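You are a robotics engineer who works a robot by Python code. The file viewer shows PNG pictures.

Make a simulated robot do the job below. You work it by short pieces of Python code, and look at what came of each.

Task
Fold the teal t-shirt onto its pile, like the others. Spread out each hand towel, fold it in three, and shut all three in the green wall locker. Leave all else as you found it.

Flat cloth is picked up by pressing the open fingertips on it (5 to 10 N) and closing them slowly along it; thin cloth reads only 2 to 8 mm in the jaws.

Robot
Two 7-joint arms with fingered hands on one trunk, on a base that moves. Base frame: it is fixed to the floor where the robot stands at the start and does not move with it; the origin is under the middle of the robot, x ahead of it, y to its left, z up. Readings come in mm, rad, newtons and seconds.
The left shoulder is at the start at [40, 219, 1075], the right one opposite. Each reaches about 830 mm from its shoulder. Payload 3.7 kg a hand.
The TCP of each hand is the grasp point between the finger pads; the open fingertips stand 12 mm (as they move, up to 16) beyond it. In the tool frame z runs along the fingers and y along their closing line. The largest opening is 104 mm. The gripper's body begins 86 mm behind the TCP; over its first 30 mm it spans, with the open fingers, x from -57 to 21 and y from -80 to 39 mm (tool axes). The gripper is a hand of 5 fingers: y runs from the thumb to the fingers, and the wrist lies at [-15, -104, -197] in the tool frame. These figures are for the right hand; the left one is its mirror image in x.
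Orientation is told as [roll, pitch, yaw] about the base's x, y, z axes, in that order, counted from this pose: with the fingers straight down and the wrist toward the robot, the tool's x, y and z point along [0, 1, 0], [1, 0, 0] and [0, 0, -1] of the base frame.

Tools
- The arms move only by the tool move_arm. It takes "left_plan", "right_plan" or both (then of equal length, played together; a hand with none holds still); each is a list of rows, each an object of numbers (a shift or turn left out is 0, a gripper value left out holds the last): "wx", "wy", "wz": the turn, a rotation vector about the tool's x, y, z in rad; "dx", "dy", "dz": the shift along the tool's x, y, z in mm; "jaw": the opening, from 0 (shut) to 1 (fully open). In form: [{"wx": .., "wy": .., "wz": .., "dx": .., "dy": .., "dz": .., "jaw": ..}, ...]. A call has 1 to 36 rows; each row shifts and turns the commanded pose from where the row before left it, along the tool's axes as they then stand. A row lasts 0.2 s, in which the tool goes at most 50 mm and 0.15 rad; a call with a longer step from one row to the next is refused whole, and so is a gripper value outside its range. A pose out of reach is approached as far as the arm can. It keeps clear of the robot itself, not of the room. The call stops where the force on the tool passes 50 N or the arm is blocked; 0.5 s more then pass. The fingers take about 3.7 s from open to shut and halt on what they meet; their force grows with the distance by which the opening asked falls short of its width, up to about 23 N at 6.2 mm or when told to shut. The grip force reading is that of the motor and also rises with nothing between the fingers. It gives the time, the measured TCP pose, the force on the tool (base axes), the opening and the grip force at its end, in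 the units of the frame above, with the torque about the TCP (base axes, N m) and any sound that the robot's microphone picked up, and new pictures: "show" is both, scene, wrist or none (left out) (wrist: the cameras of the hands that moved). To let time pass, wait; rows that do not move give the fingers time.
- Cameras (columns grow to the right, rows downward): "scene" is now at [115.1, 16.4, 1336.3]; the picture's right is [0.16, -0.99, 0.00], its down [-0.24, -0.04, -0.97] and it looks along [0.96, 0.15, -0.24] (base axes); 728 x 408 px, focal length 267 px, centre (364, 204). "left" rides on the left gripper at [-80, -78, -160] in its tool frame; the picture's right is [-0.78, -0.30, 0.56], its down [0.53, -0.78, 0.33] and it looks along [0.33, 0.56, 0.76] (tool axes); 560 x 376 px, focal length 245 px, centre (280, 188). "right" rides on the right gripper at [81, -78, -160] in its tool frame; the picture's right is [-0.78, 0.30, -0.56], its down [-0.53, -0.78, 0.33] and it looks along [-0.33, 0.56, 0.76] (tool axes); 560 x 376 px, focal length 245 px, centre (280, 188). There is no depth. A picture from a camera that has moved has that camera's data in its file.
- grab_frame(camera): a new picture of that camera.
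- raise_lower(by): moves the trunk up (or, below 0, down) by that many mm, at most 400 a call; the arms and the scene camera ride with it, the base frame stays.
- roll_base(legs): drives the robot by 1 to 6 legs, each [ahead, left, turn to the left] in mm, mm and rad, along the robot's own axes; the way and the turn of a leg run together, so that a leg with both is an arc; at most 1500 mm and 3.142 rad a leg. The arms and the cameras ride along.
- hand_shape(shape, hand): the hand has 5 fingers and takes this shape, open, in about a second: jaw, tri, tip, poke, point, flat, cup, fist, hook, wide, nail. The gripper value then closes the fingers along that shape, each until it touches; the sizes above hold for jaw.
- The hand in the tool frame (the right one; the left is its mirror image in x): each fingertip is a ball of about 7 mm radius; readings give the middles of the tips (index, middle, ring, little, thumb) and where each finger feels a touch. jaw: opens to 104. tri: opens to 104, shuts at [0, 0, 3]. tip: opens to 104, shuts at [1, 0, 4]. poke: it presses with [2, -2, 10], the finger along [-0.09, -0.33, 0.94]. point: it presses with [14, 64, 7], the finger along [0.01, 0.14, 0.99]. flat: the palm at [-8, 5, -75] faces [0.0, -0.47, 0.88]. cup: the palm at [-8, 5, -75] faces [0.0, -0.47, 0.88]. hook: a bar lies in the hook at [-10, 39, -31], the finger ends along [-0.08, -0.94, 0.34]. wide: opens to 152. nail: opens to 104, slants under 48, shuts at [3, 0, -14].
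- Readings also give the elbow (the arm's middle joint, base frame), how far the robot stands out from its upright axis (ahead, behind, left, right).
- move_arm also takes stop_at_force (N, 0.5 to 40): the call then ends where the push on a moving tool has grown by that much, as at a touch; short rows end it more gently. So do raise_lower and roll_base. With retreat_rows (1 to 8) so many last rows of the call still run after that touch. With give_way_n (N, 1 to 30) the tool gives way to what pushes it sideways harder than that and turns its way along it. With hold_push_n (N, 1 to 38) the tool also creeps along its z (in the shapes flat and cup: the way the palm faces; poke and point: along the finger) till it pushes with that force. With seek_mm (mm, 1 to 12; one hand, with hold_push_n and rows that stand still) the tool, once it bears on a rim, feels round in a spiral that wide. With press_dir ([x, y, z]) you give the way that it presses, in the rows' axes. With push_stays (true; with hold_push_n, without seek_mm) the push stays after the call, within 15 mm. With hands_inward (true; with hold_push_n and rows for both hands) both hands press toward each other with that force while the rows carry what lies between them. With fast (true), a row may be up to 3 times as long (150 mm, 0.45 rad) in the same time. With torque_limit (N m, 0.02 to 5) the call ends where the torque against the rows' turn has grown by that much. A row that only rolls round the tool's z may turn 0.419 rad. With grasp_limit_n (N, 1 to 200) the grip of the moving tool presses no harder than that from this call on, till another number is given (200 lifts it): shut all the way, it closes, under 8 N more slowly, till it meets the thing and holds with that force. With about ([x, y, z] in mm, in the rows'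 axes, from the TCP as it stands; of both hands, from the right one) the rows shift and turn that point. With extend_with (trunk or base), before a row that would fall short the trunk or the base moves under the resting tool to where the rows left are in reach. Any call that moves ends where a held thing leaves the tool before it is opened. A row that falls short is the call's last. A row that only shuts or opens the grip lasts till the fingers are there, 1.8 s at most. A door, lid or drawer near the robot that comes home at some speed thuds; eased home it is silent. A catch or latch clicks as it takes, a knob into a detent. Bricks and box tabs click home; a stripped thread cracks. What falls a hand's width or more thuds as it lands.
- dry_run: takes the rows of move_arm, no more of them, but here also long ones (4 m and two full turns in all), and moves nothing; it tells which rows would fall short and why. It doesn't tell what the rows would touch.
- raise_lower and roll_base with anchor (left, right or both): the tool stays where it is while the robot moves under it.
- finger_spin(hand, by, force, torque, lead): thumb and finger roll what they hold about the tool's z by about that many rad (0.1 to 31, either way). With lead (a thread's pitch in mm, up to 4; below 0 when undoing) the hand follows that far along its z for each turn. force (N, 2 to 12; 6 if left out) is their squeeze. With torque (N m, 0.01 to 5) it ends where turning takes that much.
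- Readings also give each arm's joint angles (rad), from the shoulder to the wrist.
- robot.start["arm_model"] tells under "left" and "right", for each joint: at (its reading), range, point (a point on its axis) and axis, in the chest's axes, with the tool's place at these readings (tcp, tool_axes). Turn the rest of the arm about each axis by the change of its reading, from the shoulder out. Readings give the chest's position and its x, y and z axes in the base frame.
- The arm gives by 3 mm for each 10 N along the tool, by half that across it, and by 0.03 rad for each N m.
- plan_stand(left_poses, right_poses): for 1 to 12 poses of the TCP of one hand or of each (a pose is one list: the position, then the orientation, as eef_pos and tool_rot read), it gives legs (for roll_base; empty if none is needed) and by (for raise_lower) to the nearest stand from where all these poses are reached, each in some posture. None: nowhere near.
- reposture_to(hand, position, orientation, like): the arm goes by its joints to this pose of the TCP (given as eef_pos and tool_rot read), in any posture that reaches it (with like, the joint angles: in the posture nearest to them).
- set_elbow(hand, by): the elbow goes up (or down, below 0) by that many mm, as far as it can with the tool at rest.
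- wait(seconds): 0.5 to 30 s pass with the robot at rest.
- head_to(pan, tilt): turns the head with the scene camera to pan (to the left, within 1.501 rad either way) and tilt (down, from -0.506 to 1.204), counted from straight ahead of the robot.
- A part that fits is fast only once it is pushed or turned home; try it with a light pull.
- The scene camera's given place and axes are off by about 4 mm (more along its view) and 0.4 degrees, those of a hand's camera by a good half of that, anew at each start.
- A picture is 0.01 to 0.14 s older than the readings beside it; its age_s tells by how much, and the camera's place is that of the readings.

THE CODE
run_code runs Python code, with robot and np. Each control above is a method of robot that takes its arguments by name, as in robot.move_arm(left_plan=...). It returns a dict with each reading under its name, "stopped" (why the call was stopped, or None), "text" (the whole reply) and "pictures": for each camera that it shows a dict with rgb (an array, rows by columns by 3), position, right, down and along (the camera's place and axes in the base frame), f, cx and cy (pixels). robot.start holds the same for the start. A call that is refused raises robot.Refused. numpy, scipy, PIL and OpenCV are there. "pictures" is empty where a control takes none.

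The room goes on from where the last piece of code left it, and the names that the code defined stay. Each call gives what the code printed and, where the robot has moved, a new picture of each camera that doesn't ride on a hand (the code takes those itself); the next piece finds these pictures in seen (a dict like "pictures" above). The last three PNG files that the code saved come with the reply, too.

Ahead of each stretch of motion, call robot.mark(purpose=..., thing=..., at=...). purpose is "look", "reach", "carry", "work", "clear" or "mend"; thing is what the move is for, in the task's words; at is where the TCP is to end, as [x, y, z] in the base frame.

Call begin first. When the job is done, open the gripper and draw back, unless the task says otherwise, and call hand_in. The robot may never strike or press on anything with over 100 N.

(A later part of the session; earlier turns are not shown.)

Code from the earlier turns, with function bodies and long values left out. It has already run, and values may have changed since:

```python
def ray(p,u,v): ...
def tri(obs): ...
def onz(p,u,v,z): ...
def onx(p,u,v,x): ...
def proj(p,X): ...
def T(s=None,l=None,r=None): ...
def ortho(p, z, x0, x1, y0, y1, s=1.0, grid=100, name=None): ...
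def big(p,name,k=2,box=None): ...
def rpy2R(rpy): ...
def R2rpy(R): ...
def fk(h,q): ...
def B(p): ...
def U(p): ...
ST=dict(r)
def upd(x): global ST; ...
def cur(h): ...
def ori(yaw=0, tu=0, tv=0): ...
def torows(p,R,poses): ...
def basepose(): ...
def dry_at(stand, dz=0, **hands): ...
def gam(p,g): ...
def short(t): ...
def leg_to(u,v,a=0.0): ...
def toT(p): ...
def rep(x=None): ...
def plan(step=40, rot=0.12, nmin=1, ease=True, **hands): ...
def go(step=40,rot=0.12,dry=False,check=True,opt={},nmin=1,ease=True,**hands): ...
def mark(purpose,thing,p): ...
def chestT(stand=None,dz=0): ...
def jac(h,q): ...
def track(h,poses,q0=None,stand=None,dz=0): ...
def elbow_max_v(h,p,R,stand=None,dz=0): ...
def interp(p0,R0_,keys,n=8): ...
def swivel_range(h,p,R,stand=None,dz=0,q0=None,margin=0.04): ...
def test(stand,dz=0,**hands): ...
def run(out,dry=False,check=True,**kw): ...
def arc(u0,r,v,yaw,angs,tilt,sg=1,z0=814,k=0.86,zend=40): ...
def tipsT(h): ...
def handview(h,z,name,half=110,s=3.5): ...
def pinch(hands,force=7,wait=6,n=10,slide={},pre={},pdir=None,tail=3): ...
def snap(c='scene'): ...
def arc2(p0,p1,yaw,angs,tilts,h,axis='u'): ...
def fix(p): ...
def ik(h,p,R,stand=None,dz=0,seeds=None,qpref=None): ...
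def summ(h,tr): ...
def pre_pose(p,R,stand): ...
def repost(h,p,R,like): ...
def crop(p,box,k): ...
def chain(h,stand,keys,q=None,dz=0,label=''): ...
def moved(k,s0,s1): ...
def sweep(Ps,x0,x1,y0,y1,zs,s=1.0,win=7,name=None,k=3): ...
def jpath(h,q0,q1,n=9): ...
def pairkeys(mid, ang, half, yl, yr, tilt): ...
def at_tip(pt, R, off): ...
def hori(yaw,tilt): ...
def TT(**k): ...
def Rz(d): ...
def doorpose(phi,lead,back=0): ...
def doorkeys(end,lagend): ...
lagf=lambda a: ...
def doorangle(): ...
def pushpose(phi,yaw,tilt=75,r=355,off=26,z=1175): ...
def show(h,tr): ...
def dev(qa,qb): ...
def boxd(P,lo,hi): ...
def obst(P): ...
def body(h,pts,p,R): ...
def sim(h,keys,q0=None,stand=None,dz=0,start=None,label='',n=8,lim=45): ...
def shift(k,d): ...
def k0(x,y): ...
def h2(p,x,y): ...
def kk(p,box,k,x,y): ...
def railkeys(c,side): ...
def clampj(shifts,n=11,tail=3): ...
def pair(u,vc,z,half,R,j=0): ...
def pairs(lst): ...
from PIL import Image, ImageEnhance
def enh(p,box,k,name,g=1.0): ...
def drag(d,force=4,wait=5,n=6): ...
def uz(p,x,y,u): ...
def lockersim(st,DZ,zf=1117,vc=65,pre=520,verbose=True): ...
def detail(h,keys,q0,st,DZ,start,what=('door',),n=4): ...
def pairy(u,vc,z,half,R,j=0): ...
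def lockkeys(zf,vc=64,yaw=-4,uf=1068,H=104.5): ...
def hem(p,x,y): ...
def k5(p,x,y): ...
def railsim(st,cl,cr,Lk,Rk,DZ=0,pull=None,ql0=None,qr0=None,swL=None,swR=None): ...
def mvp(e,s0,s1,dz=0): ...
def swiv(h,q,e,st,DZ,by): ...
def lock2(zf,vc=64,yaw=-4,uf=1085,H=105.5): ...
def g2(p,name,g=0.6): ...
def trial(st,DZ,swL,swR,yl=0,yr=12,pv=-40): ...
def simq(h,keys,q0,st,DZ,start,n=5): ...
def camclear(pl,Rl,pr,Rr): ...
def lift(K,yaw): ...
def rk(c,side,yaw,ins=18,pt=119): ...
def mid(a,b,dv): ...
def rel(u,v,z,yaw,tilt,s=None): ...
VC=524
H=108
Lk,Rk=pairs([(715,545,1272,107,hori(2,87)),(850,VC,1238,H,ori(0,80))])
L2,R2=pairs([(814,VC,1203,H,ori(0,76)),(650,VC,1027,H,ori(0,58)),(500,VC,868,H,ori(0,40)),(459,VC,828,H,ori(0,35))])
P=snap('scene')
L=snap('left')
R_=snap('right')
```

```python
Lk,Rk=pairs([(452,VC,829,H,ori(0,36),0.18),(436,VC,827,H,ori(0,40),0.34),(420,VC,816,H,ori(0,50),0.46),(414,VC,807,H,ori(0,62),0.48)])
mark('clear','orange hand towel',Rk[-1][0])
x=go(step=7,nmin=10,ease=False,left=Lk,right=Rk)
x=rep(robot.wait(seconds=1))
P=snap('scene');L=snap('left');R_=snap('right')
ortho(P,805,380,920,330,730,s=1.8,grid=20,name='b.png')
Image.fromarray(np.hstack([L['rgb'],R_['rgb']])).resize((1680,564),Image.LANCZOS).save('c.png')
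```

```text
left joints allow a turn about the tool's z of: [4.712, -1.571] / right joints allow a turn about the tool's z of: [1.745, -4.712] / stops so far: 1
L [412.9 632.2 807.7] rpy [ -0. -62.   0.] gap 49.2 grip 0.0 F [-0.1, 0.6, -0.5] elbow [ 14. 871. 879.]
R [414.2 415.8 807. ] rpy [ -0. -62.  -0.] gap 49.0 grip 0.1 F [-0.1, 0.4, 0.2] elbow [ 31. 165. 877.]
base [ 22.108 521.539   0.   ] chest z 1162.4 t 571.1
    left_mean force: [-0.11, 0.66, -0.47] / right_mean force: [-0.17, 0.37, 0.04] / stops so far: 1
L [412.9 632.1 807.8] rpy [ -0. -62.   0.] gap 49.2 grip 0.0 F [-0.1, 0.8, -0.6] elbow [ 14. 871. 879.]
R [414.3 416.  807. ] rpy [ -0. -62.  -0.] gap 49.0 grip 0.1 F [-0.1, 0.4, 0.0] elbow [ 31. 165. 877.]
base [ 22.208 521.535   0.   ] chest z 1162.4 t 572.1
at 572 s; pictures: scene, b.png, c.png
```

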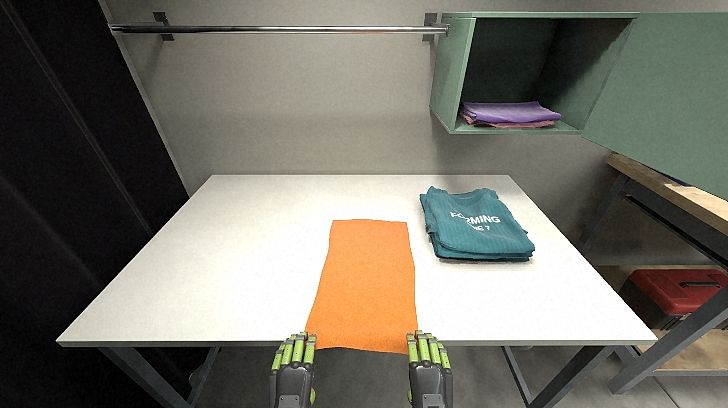

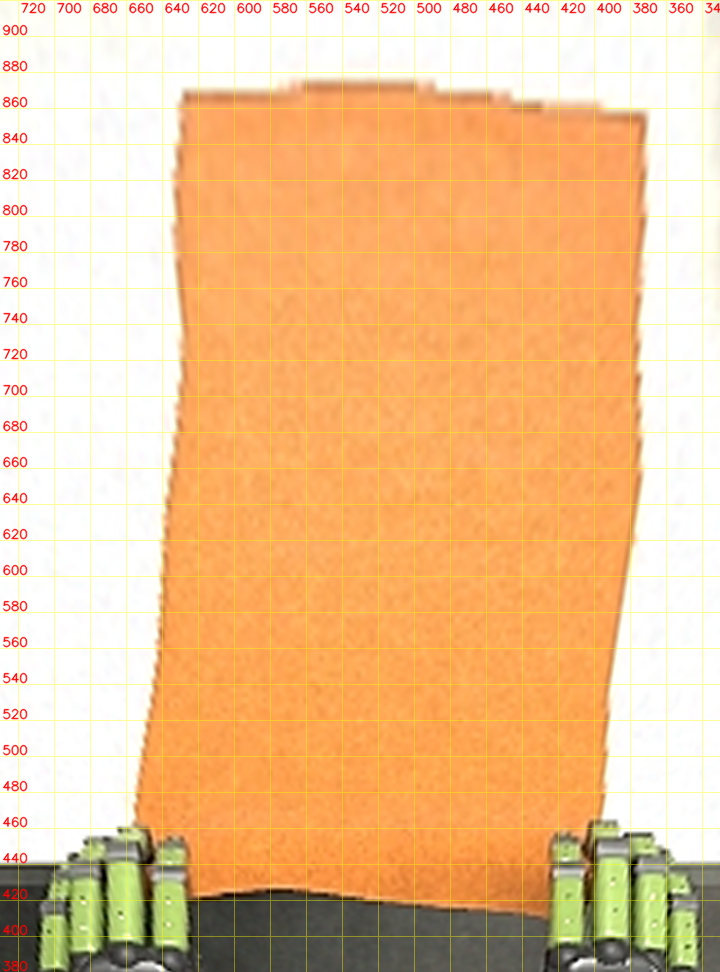

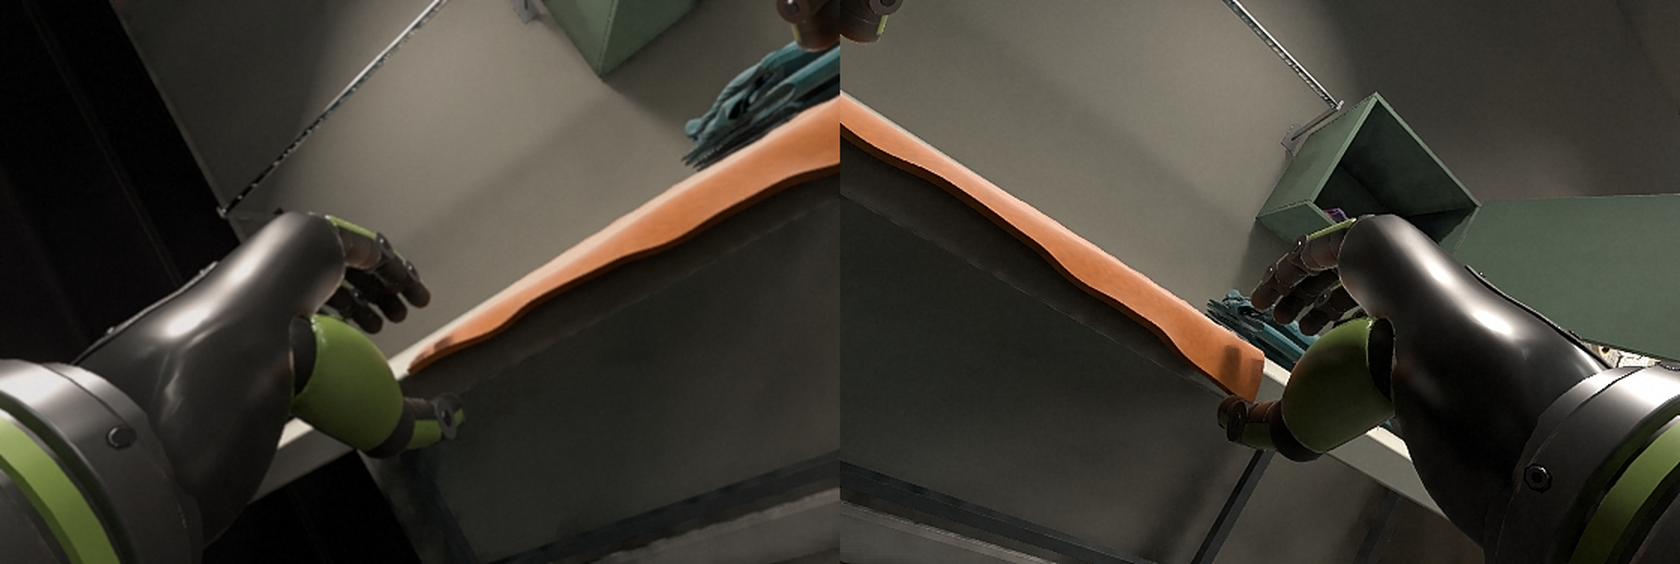

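```python
enh(R_,(210,180,330,320),7,'a.png',0.6);enh(L,(230,180,350,320),7,'b.png',0.6)
print(tipsT('right'),tipsT('left'))
for u in (408,412,416,420,424):
    print(u,'R',onx(R_,413/1.5,402/1.5,u).round(),'L',onx(L,410/1.5,371/1.5,u).round())
for xy in [(310,347),(330,348),(360,350),(390,352),(407,353)]: print([onz(P,*xy,z).round() for z in (790,803)])
```

```text
[[432.91224394 422.23452782 834.70017752]
 [433.36388243 405.03170199 833.09431144]
 [429.36724206 386.74412608 834.63425727]
 [419.31603216 373.17939769 842.66241542]
 [401.63110629 416.26701797 776.91843946]] [[430.94118233 625.39791985 834.65946666]
 [431.5720721  643.59516692 833.83960261]
 [429.14434216 660.30325011 835.7905212 ]
 [417.67169049 674.73921688 844.16614818]
 [399.97956545 631.80848272 778.17599152]]
408 R [408. 404. 785.] L [408. 645. 802.]
412 R [412. 402. 784.] L [412. 647. 802.]
416 R [416. 399. 784.] L [416. 649. 801.]
420 R [420. 397. 783.] L [420. 651. 801.]
424 R [424. 395. 782.] L [424. 653. 801.]
[array([434., 640., 790.]), array([427., 637., 803.])]
[array([432., 595., 790.]), array([425., 593., 803.])]
[array([427., 528., 790.]), array([421., 528., 803.])]
[array([423., 462., 790.]), array([416., 464., 803.])]
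[array([421., 425., 790.]), array([414., 427., 803.])]
at 572 s; pictures: a.png, b.png
```

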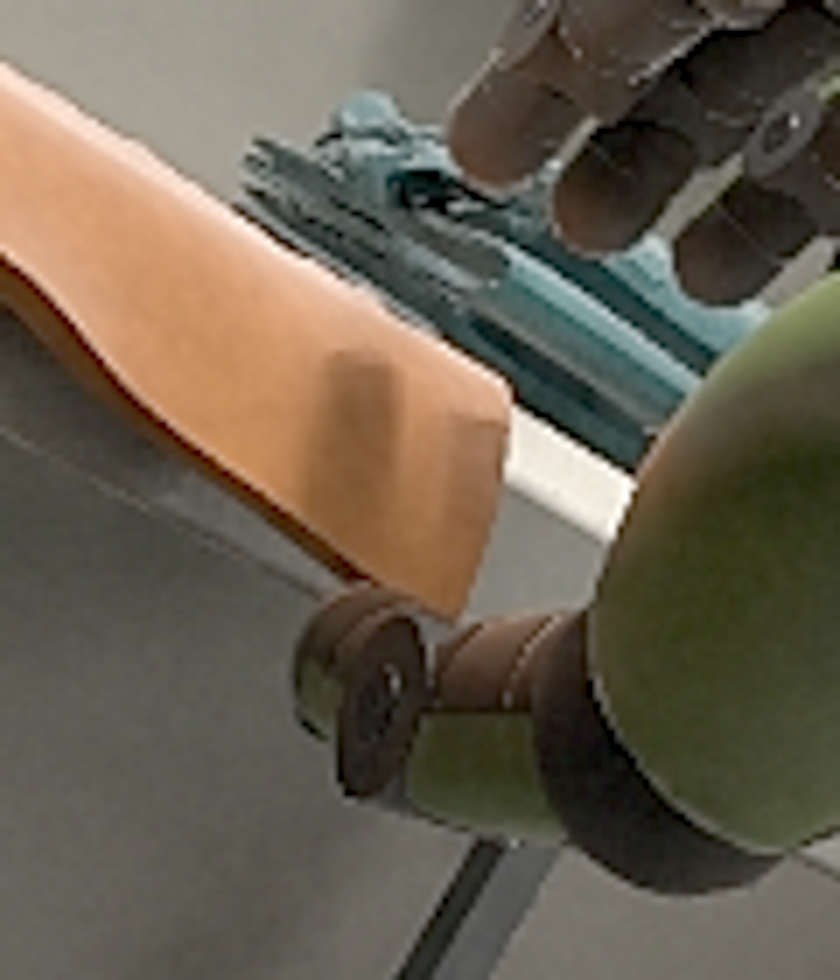

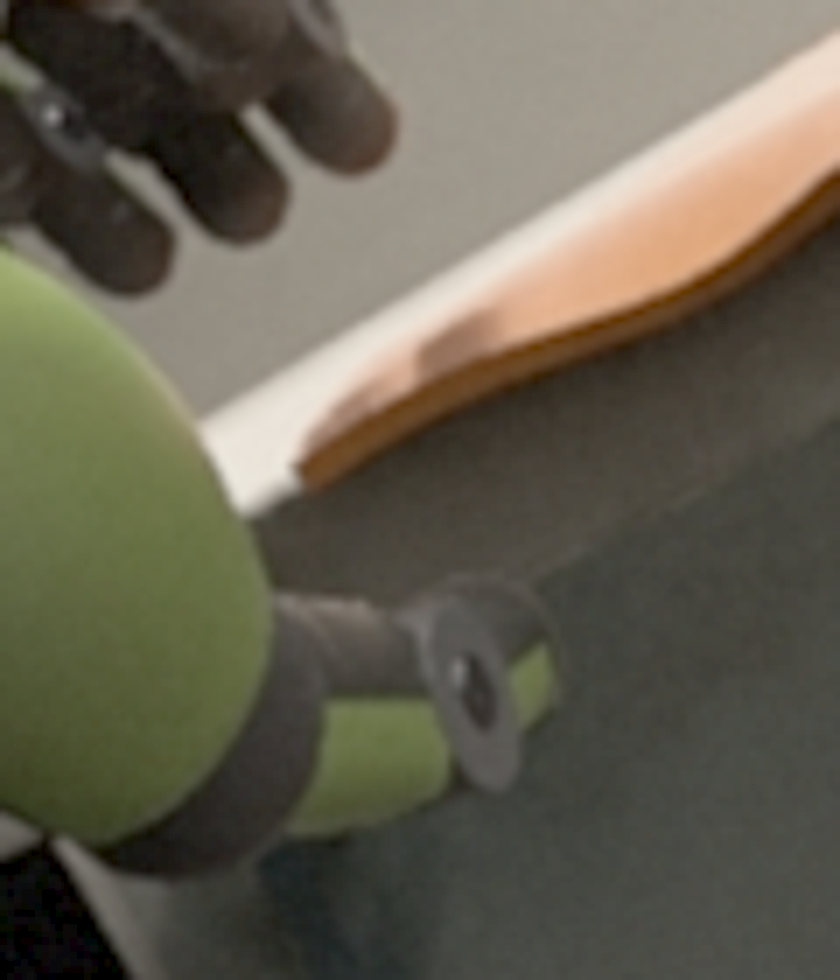

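```python
Lk=[(np.array([418,634,800.]),ori(0,74),0.52),(np.array([432.5,635,800.]),ori(0,85),0.5)]
Rk=[(np.array([416,415,799.]),ori(0,74),0.54),(np.array([428,415,799.]),ori(0,85),0.52)]
mark('reach','orange hand towel',Rk[-1][0])
x=go(step=9,left=Lk,right=Rk)
x=clampj({'left':[0,0,0],'right':[0,0,0]},n=8,tail=2)
print([l for l in x['text'].split('\n') if 'touch' in l])
P=snap('scene');L=snap('left');R_=snap('right')
enh(R_,(190,160,350,320),6,'a.png',0.6);enh(L,(210,160,370,320),6,'b.png',0.6)
```

```text
left joints allow a turn about the tool's z of: [2.443, -1.222] / right joints allow a turn about the tool's z of: [1.222, -1.571] / stops so far: 1
L [432.7 634.1 799.7] rpy [  3. -85.  -3.] gap 52.1 grip 0.0 F [-0.2, 0.9, -0.7] elbow [ 67. 844. 864.]
R [428.5 415.3 799.3] rpy [  3. -85.  -3.] gap 53.8 grip 0.0 F [-0.4, 0.0, 0.0] elbow [ 76. 195. 863.]
base [ 22.208 521.535   0.   ] chest z 1162.4 t 573.5
    left_mean force: [-0.1, 0.73, -0.17] / right_mean force: [-0.54, 0.1, 0.46] / left joints allow a turn about the tool's z of: [2.443, -1.047] / right joints allow a turn about the tool's z of: [1.222, -1.571] / stops so far: 1
L [432.4 635.  799.7] rpy [  1. -85.  -1.] gap 4.0 grip 23.0 F [-0.5, 0.6, 0.8] elbow [ 67. 844. 864.]
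R [427.5 415.1 799.3] rpy [  3. -85.  -2.] gap 0.0 grip 23.1 F [-1.5, -0.3, 1.5] elbow [ 76. 194. 863.]
base [ 22.108 521.539   0.   ] chest z 1162.5 t 578.1
[]
at 578 s; pictures: scene, a.png, b.png
```

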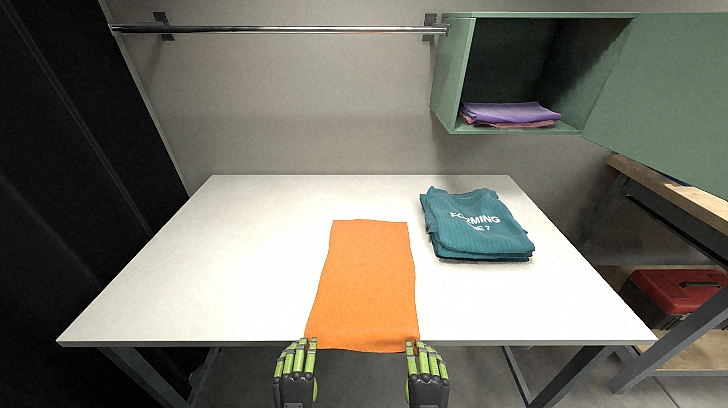

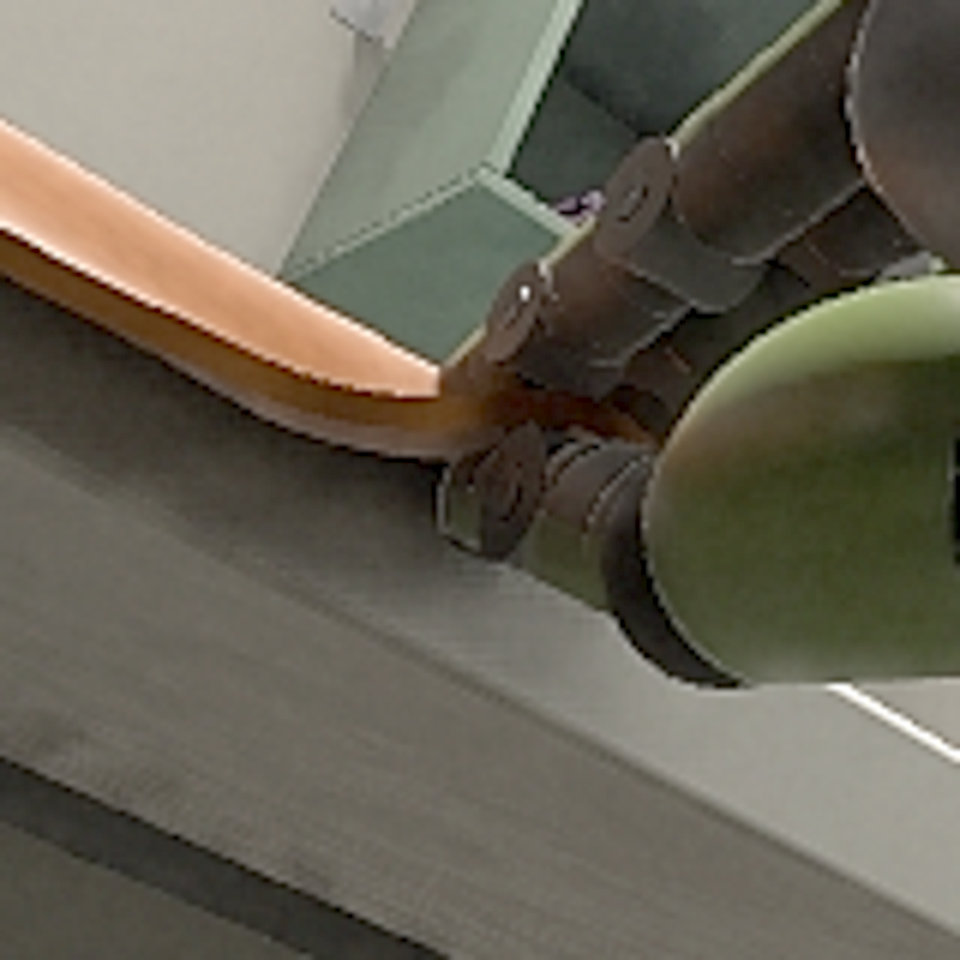

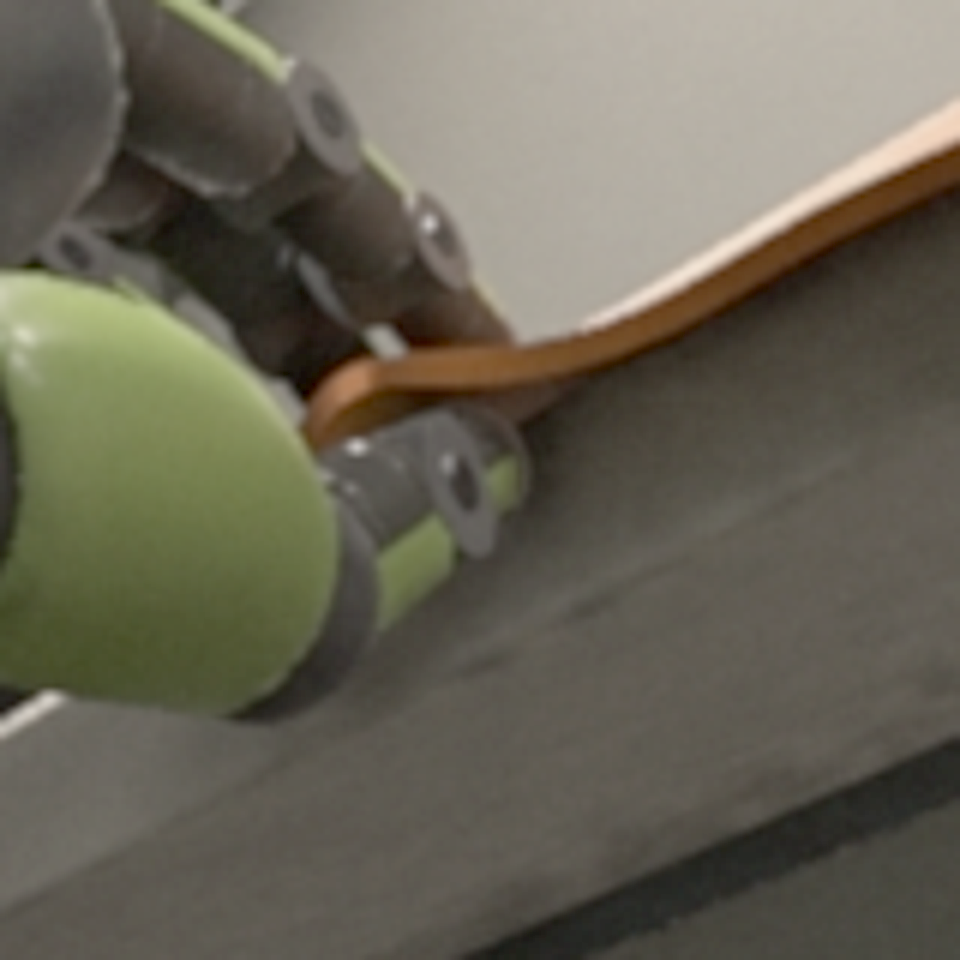

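```python
def two(ul,ur,vc,z,H,t,j=0): return (np.array([ul,vc+H,z],float),ori(0,t),j),(np.array([ur,vc-H,z],float),ori(0,t),j)
def twos(lst):
    k=[two(*a) for a in lst]; return [a[0] for a in k],[a[1] for a in k]
Lk,Rk=twos([(431,429,525,825,109.5,76),(440,443,524,870,109,60),(464,471,522,932,109,45)])
mark('work','orange hand towel',np.array([520,410,831.]))
x=go(step=20,left=Lk,right=Rk)
x=rep(robot.roll_base(legs=[leg_to(-112,518,0.0)]))
P=snap('scene');L=snap('left');R_=snap('right')
ortho(P,805,380,780,330,730,s=2.2,grid=20,name='b.png')
Image.fromarray(np.hstack([L['rgb'],R_['rgb']])).resize((1680,564),Image.LANCZOS).save('c.png')
```

```text
left joints allow a turn about the tool's z of: [5.76, -0.873] / right joints allow a turn about the tool's z of: [0.873, -5.585] / stops so far: 1
L [465.4 630.7 931. ] rpy [ -0. -45.   0.] gap 2.7 grip 22.6 F [0.1, 0.7, -0.7] elbow [ 82. 843. 864.]
R [472.2 413.1 931.6] rpy [ -0. -45.  -0.] gap 0.0 grip 23.2 F [-0.4, 0.4, 0.2] elbow [100. 189. 867.]
base [ 22.108 521.539   0.   ] chest z 1162.5 t 580.8
    stops so far: 1
L [329.6 628.6 931.5] rpy [ -0. -45.   0.] gap 2.7 grip 22.8 F [0.0, 0.7, -0.5] elbow [-52. 841. 864.]
R [337.1 410.5 932.1] rpy [ -0. -45.  -0.] gap 0.0 grip 22.9 F [-0.6, 0.1, 0.0] elbow [-34. 187. 867.]
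base [-1.11934e+02  5.20197e+02 -1.00000e-03] chest z 1162.4 t 582.6
at 583 s; pictures: scene, b.png, c.png
```

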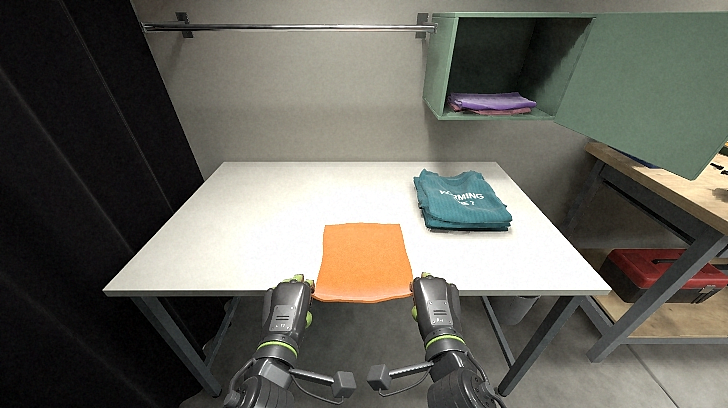

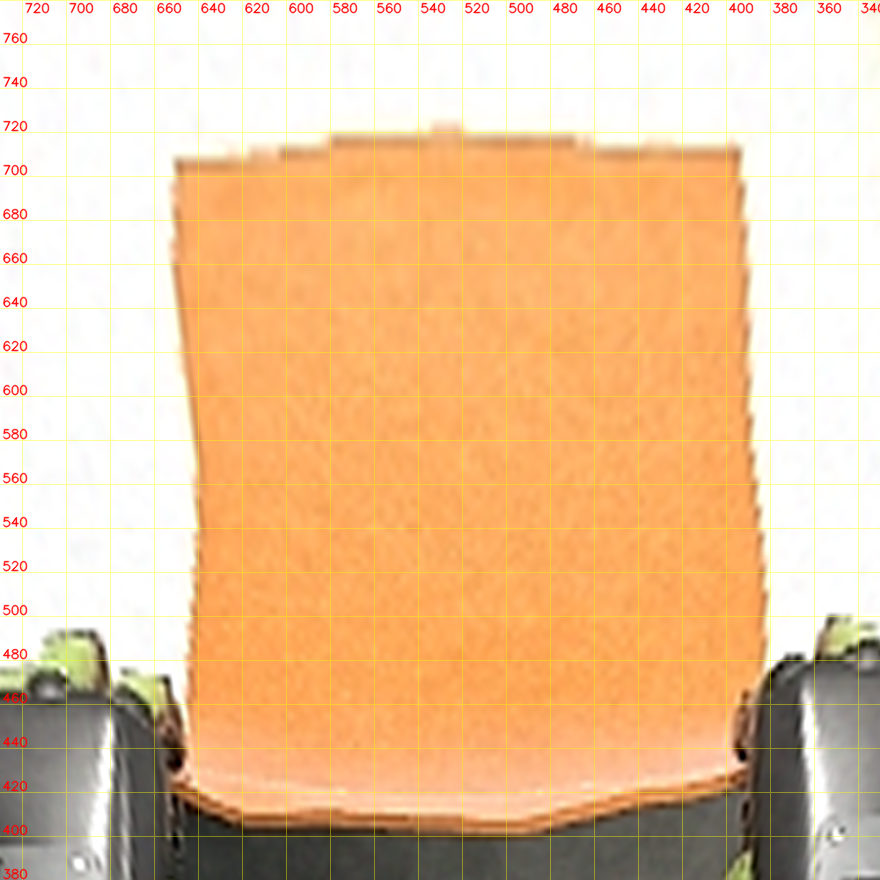

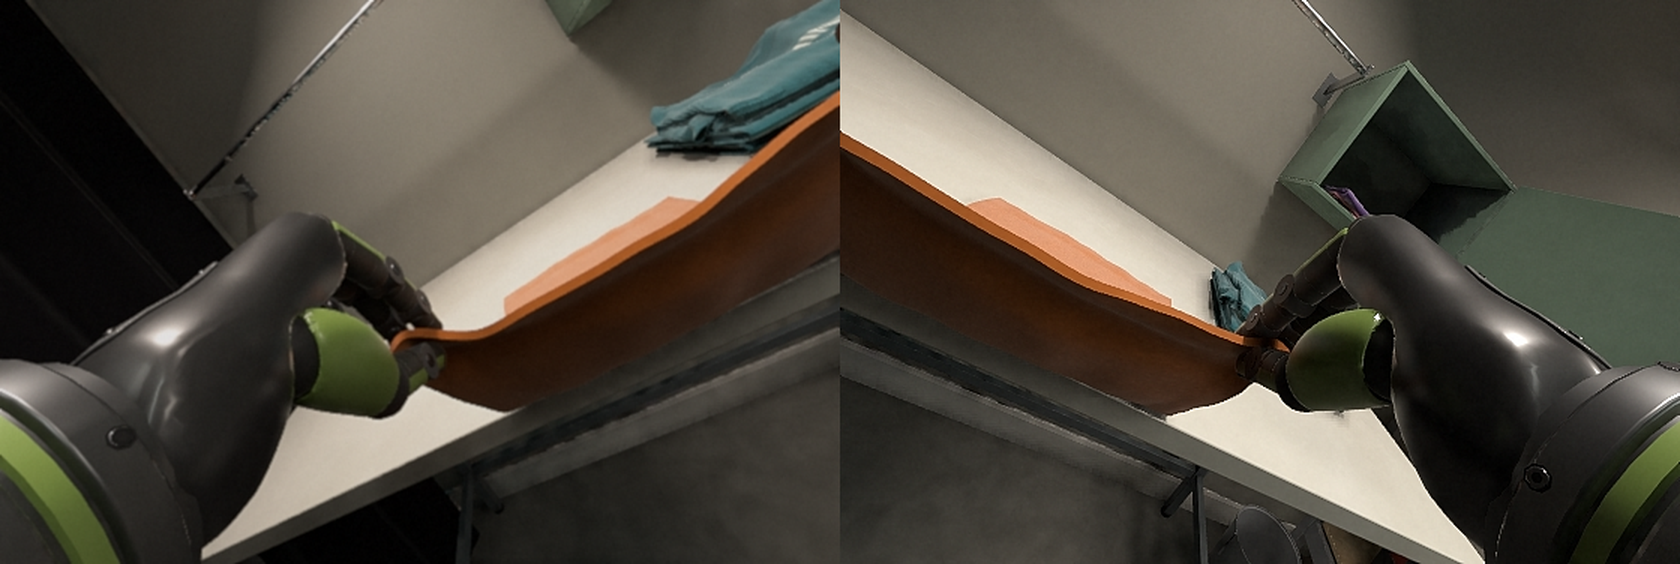

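```python
Lk,Rk=twos([(390,391,518,946,109,32),(439,435,516,922,109,18),(483,477,514,872,109,3),(520,512,513,831,109,-10)])
sim('left',Lk);sim('right',Rk)
mark('work','orange hand towel',Rk[-1][0])
x=go(step=16,left=Lk,right=Rk)
P=snap('scene');L=snap('left');R_=snap('right')
ortho(P,808,380,780,330,730,s=2.2,grid=20,name='b.png')
Image.fromarray(np.hstack([L['rgb'],R_['rgb']])).resize((1680,564),Image.LANCZOS).save('c.png')
```

```text
left err 0.002 margins [1.2  0.43 1.9  0.16 2.21 0.51 2.18] q_end [ 0.88  0.03 -0.45  1.06  0.2  -1.43  0.38] elbow end [185. 741. 976.] max v 839.0 min z 863.0
       near: {'table': (39, 'fing')}
   right err 0.002 margins [1.26 0.5  1.86 0.17 2.23 0.51 2.14] q_end [ 0.87  0.1  -0.5   1.13  0.27 -1.45  0.41] elbow end [180. 280. 971.] max v 280.0 min z 869.0
       near: {'table': (39, 'fing')}
    left joints allow a turn about the tool's z of: [1.047, -1.047] / right joints allow a turn about the tool's z of: [1.047, -1.047] / stops so far: 1
L [520.8 621.5 830.1] rpy [-0. 10. -0.] gap 1.9 grip 23.5 F [-0.1, 0.6, -0.3] elbow [191. 764. 986.]
R [512.5 404.3 830.8] rpy [ 0. 10.  0.] gap 0.0 grip 22.9 F [-0.6, 0.5, -0.2] elbow [185. 261. 979.]
base [-1.11934e+02  5.20197e+02 -1.00000e-03] chest z 1162.4 t 587.0
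at 587 s; pictures: scene, b.png, c.png
```

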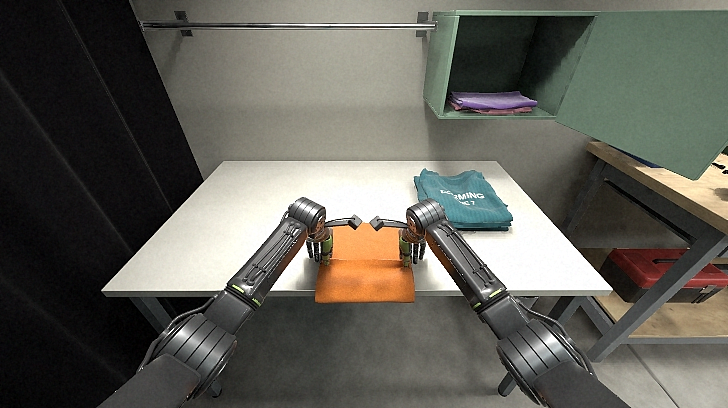

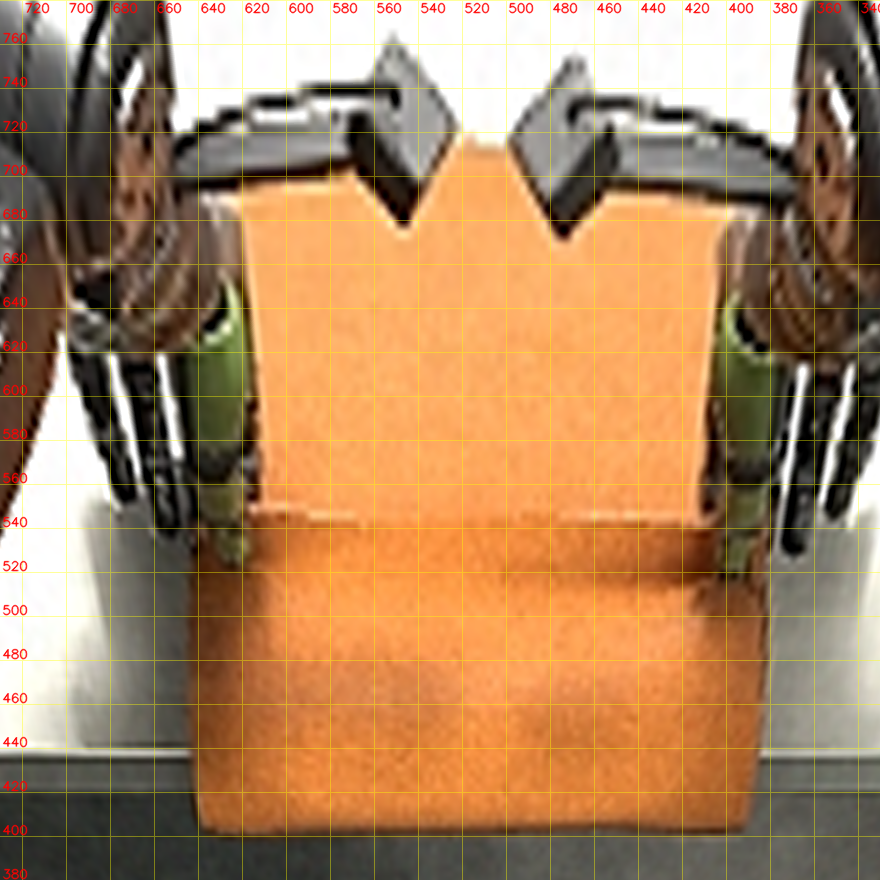

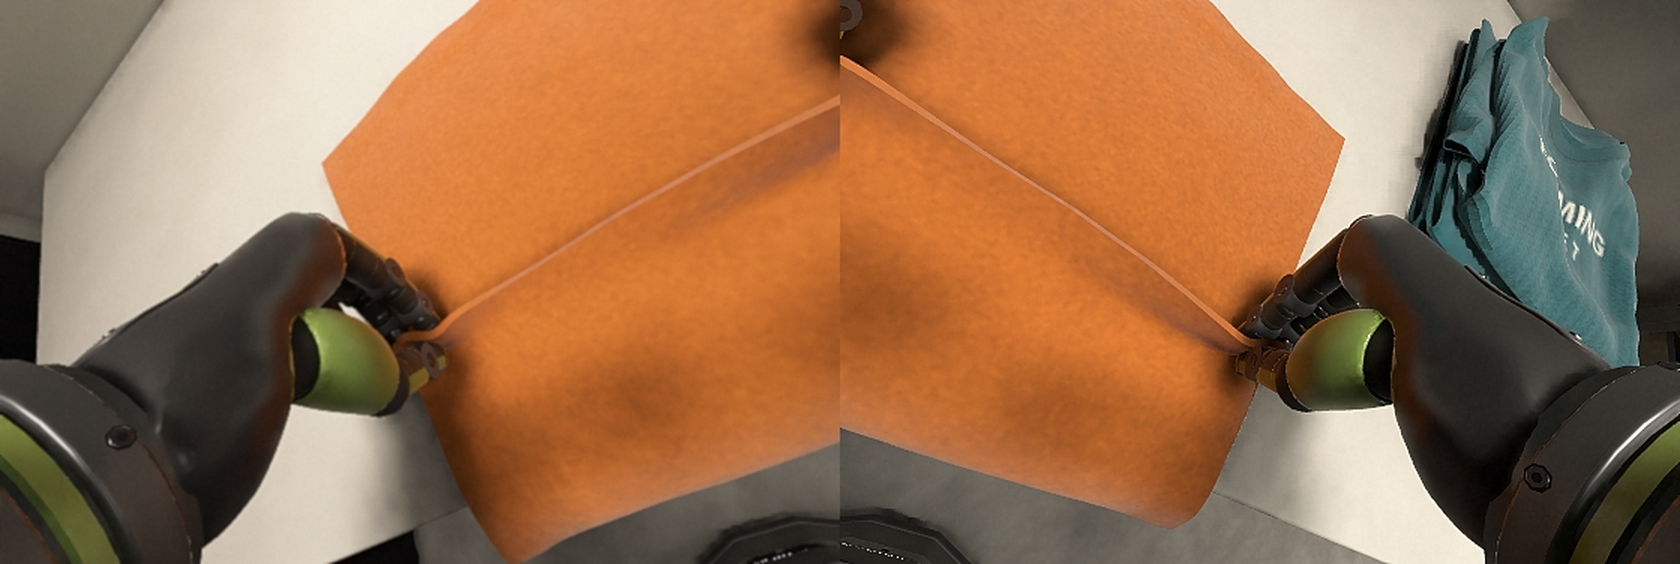

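```python
Lk,Rk=twos([(531,523,513,831,109,-10,0.15),(546,538,513,833,109,-10,0.32)])
mark('clear','orange hand towel',Rk[-1][0])
x=go(step=6,nmin=6,ease=False,left=Lk,right=Rk)
P=snap('scene');L=snap('left');R_=snap('right')
ortho(P,808,380,780,330,730,s=2.2,grid=20,name='b.png')
a=ortho(L,811,400,740,440,700,s=2.2,grid=20);b=ortho(R_,811,400,740,340,600,s=2.2,grid=20)
Image.fromarray(np.hstack([a,b])).save('a.png')
Image.fromarray(np.hstack([L['rgb'],R_['rgb']])).resize((1680,564),Image.LANCZOS).save('c.png')
```

```text
left joints allow a turn about the tool's z of: [0.873, -0.698] / right joints allow a turn about the tool's z of: [0.873, -0.873] / stops so far: 1
L [546.4 621.8 833.6] rpy [ 0. 10. -0.] gap 31.0 grip 0.0 F [-0.3, 0.6, -0.3] elbow [ 207.  750. 1008.]
R [537.9 404.2 832.9] rpy [ 0. 10.  0.] gap 33.6 grip 0.1 F [-0.4, 0.5, 0.0] elbow [199. 276. 999.]
base [-1.11934e+02  5.20197e+02 -1.00000e-03] chest z 1162.4 t 588.8
at 589 s; pictures: scene, b.png, a.png, c.png
```

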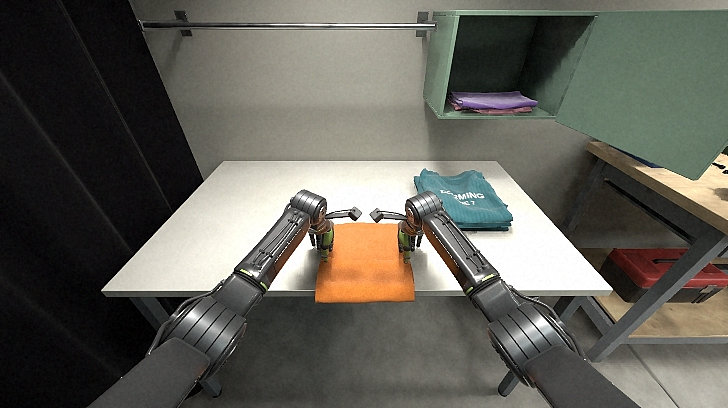

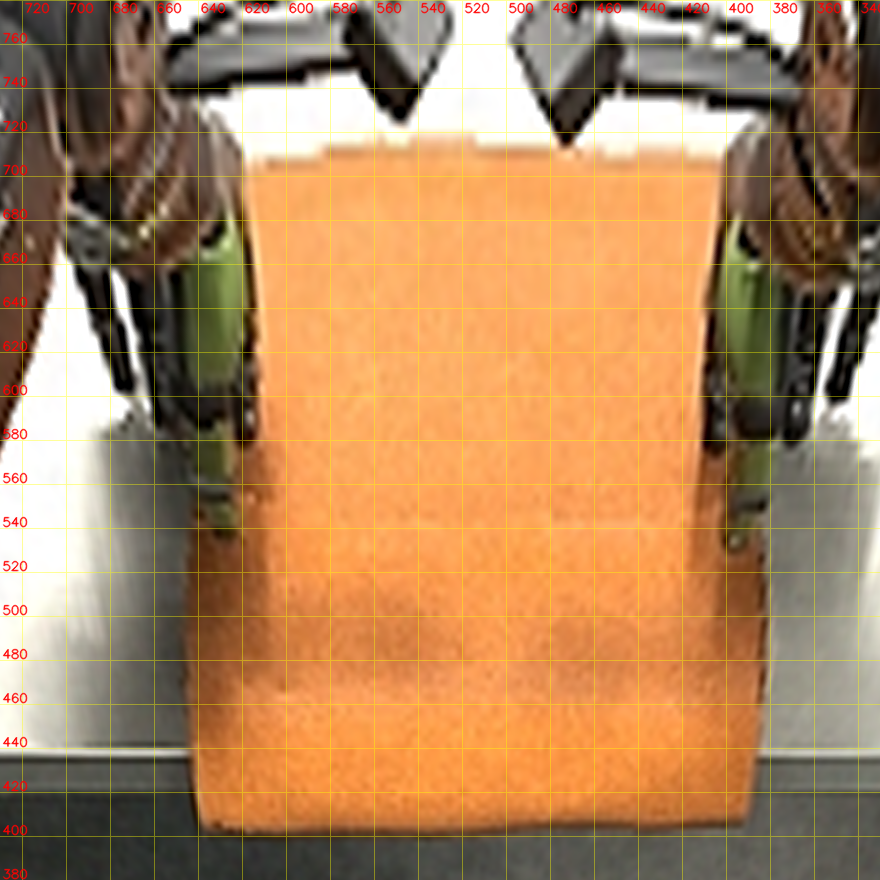

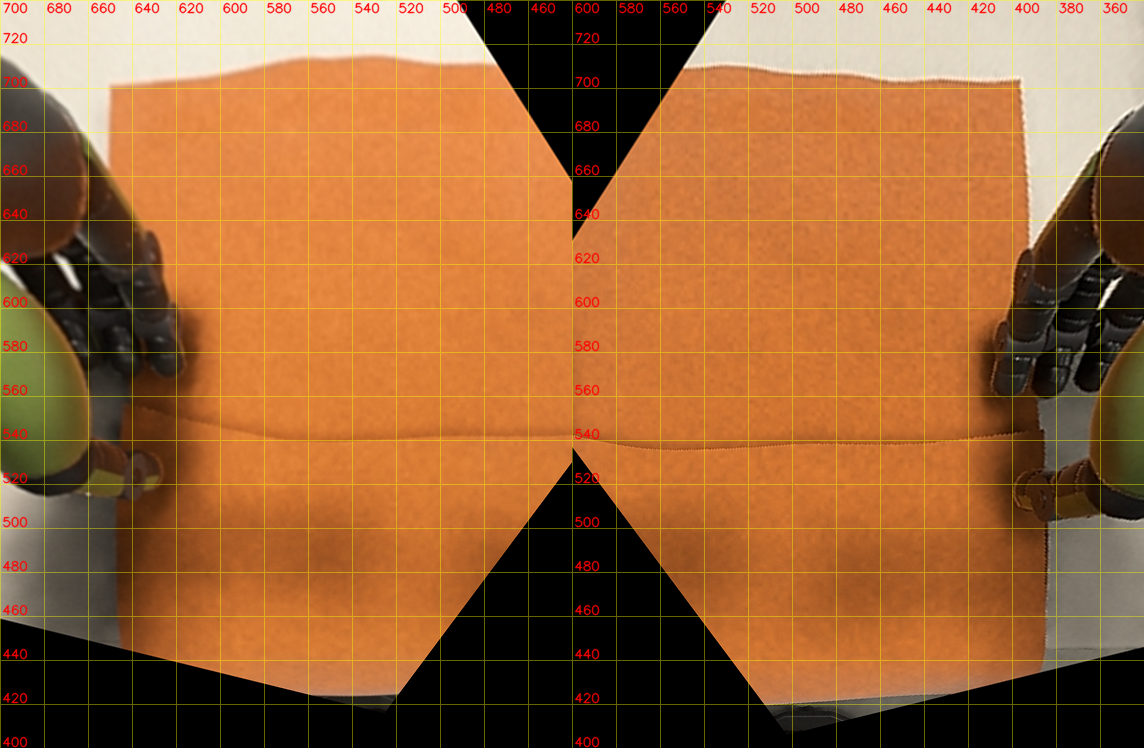

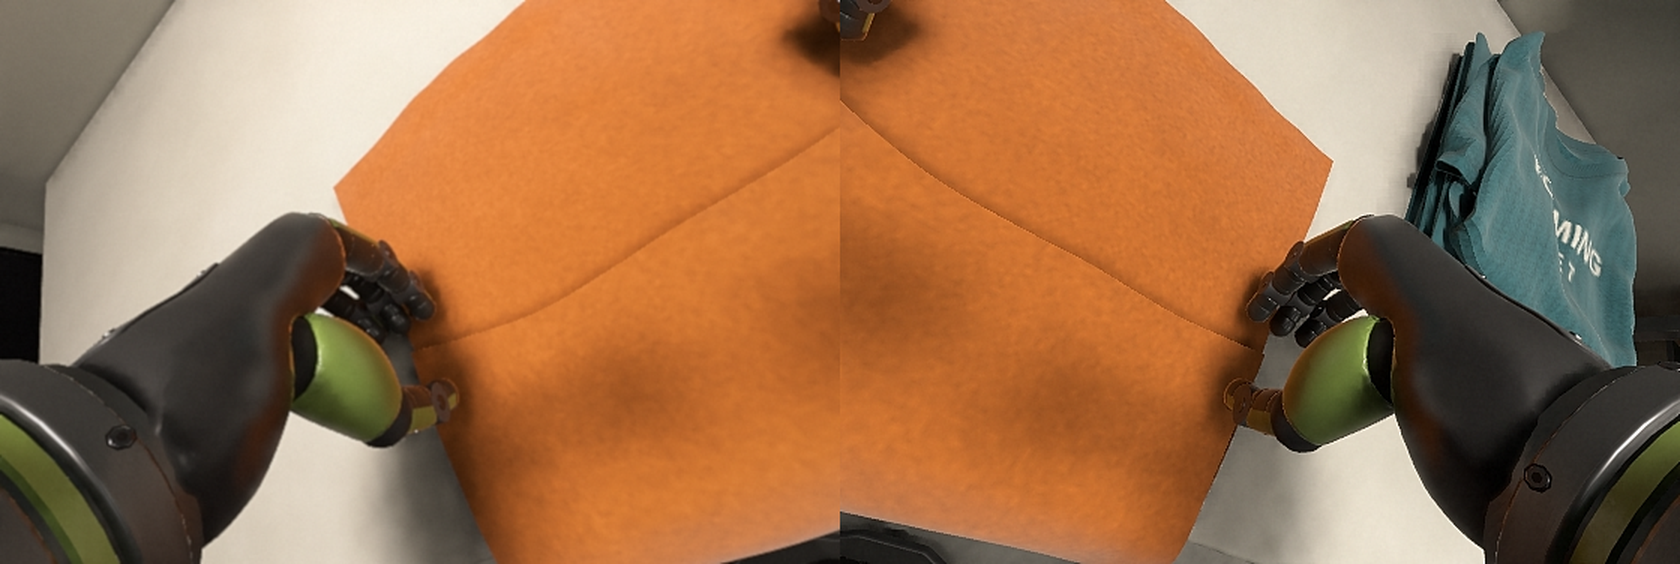

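```python
VC=516.5;H=108.5
Lk,Rk=twos([(530,524,514,858,H,-6,0.4),(452,450,VC,858,H,8,0.58),(408,408,VC,833,H,22,0.62),(399,399,VC,814,H,50,0.62),(411,411,VC,804,H,72,0.58),(429,428,VC,802,H,80,0.52)])
sim('left',Lk);sim('right',Rk)
mark('reach','orange hand towel',Rk[-1][0])
x=go(step=24,left=Lk,right=Rk)
P=snap('scene');L=snap('left');R_=snap('right')
ortho(P,808,340,740,330,730,s=2.2,grid=20,name='b.png')
Image.fromarray(np.hstack([L['rgb'],R_['rgb']])).resize((1680,564),Image.LANCZOS).save('c.png')
```

```text
left err 0.002 margins [1.23 0.47 1.62 0.55 0.87 0.57 0.62] q_end [ 0.26  0.28 -0.95  1.19 -2.   -1.14  2.39] elbow end [ 20. 812. 868.] max v 855.0 min z 864.0
       near: {}
   right err 0.002 margins [1.19 0.51 1.67 0.54 0.82 0.56 0.59] q_end [ 0.24  0.28 -0.9   1.21 -2.04 -1.11  2.41] elbow end [ 12. 228. 865.] max v 278.0 min z 860.0
       near: {'table': (44, 'fing')}
    left joints allow a turn about the tool's z of: [2.443, -1.396] / right joints allow a turn about the tool's z of: [1.396, -2.443] / stops so far: 1
L [427.9 624.6 802.1] rpy [ -1. -80.   1.] gap 54.0 grip 0.1 F [-0.2, 0.5, -0.3] elbow [ 17. 812. 867.]
R [428.6 407.9 802.5] rpy [ -2. -80.   2.] gap 53.6 grip 0.0 F [-0.2, 0.5, 0.0] elbow [ 15. 222. 866.]
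base [-1.11934e+02  5.20197e+02 -1.00000e-03] chest z 1162.1 t 592.6
at 593 s; pictures: scene, b.png, c.png
```

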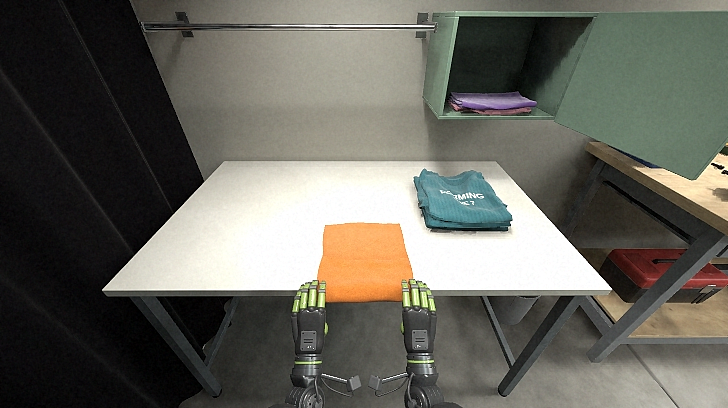

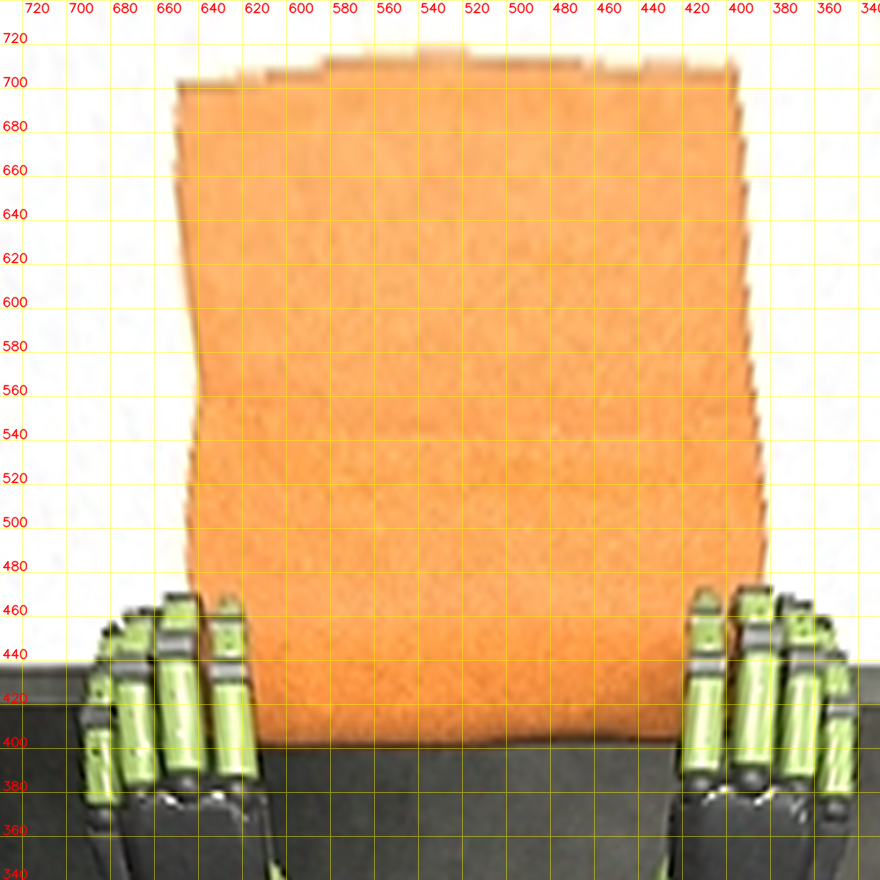

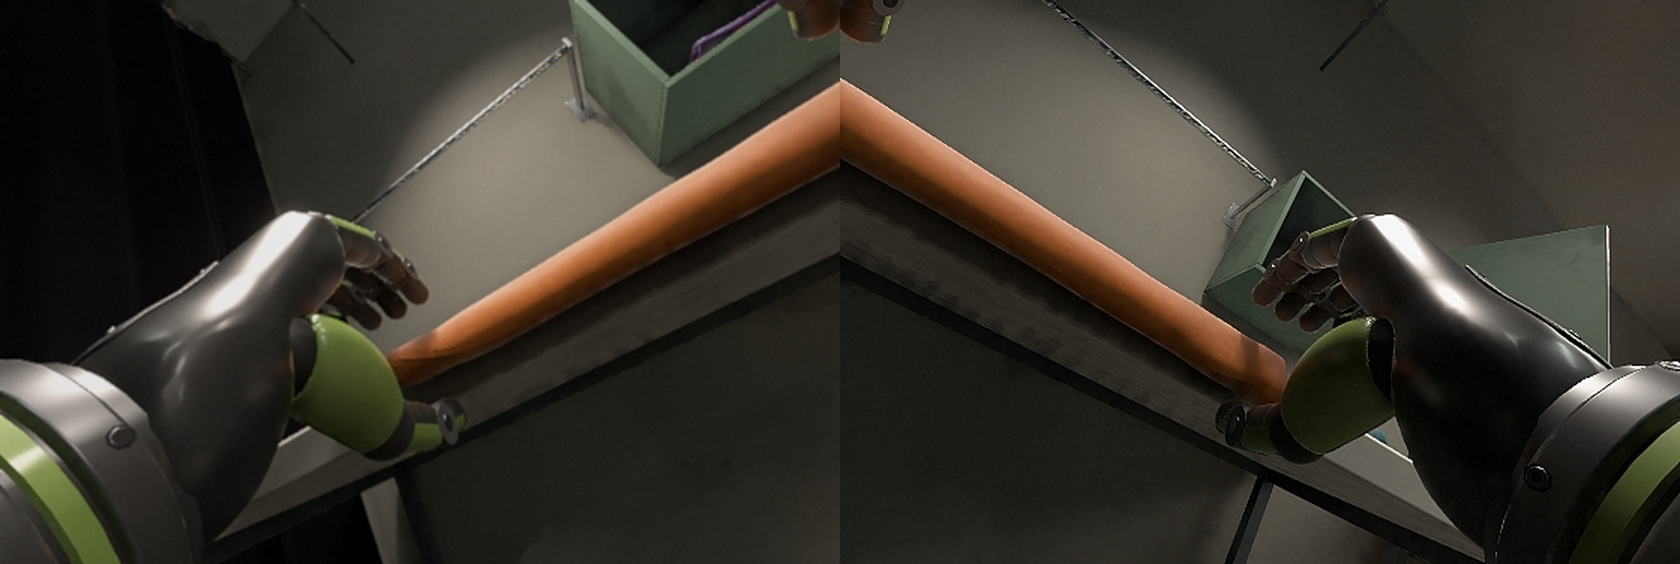

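```python
x=clampj({'left':[0,0,0],'right':[0,0,0]},n=8,tail=2)
Lk,Rk=pairs([(418,VC,835,108,ori(0,74)),(382,VC,888,108,ori(0,58)),(338,VC,926,108,ori(0,47))])
mark('work','orange hand towel',np.array([514,414,839.]))
if min(ST['left_finger_gap'],ST['right_finger_gap'])>1.5:
    x=go(step=16,left=Lk,right=Rk)
P=snap('scene');L=snap('left');R_=snap('right')
ortho(P,806,380,700,330,730,s=2.2,grid=20,name='b.png')
Image.fromarray(np.hstack([L['rgb'],R_['rgb']])).resize((1680,564),Image.LANCZOS).save('c.png')
```

```text
left_mean force: [-0.2, 0.52, -0.19] / right_mean force: [-0.55, 0.07, -0.06] / left joints allow a turn about the tool's z of: [2.443, -1.396] / right joints allow a turn about the tool's z of: [1.396, -2.443] / stops so far: 1
L [427.8 624.6 802. ] rpy [ -1. -80.   1.] gap 9.7 grip 22.6 F [-0.7, 0.3, 1.2] elbow [ 17. 812. 867.]
R [427.7 407.7 802.2] rpy [ -2. -80.   2.] gap 10.3 grip 23.3 F [-0.6, 0.4, 0.2] elbow [ 15. 222. 866.]
base [-1.11934e+02  5.20197e+02 -1.00000e-03] chest z 1162.1 t 596.4
    left joints allow a turn about the tool's z of: [5.585, -0.873] / right joints allow a turn about the tool's z of: [0.873, -5.585] / stops so far: 1
L [337.7 624.4 925.4] rpy [  0. -47.  -0.] gap 7.8 grip 22.7 F [0.2, 0.5, -0.8] elbow [-47. 851. 868.]
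R [337.  408.1 925.6] rpy [  0. -47.  -0.] gap 5.5 grip 23.3 F [-0.8, 0.7, -0.2] elbow [-54. 190. 864.]
base [-1.11934e+02  5.20197e+02 -1.00000e-03] chest z 1162.1 t 599.2
at 599 s; pictures: scene, b.png, c.png
```

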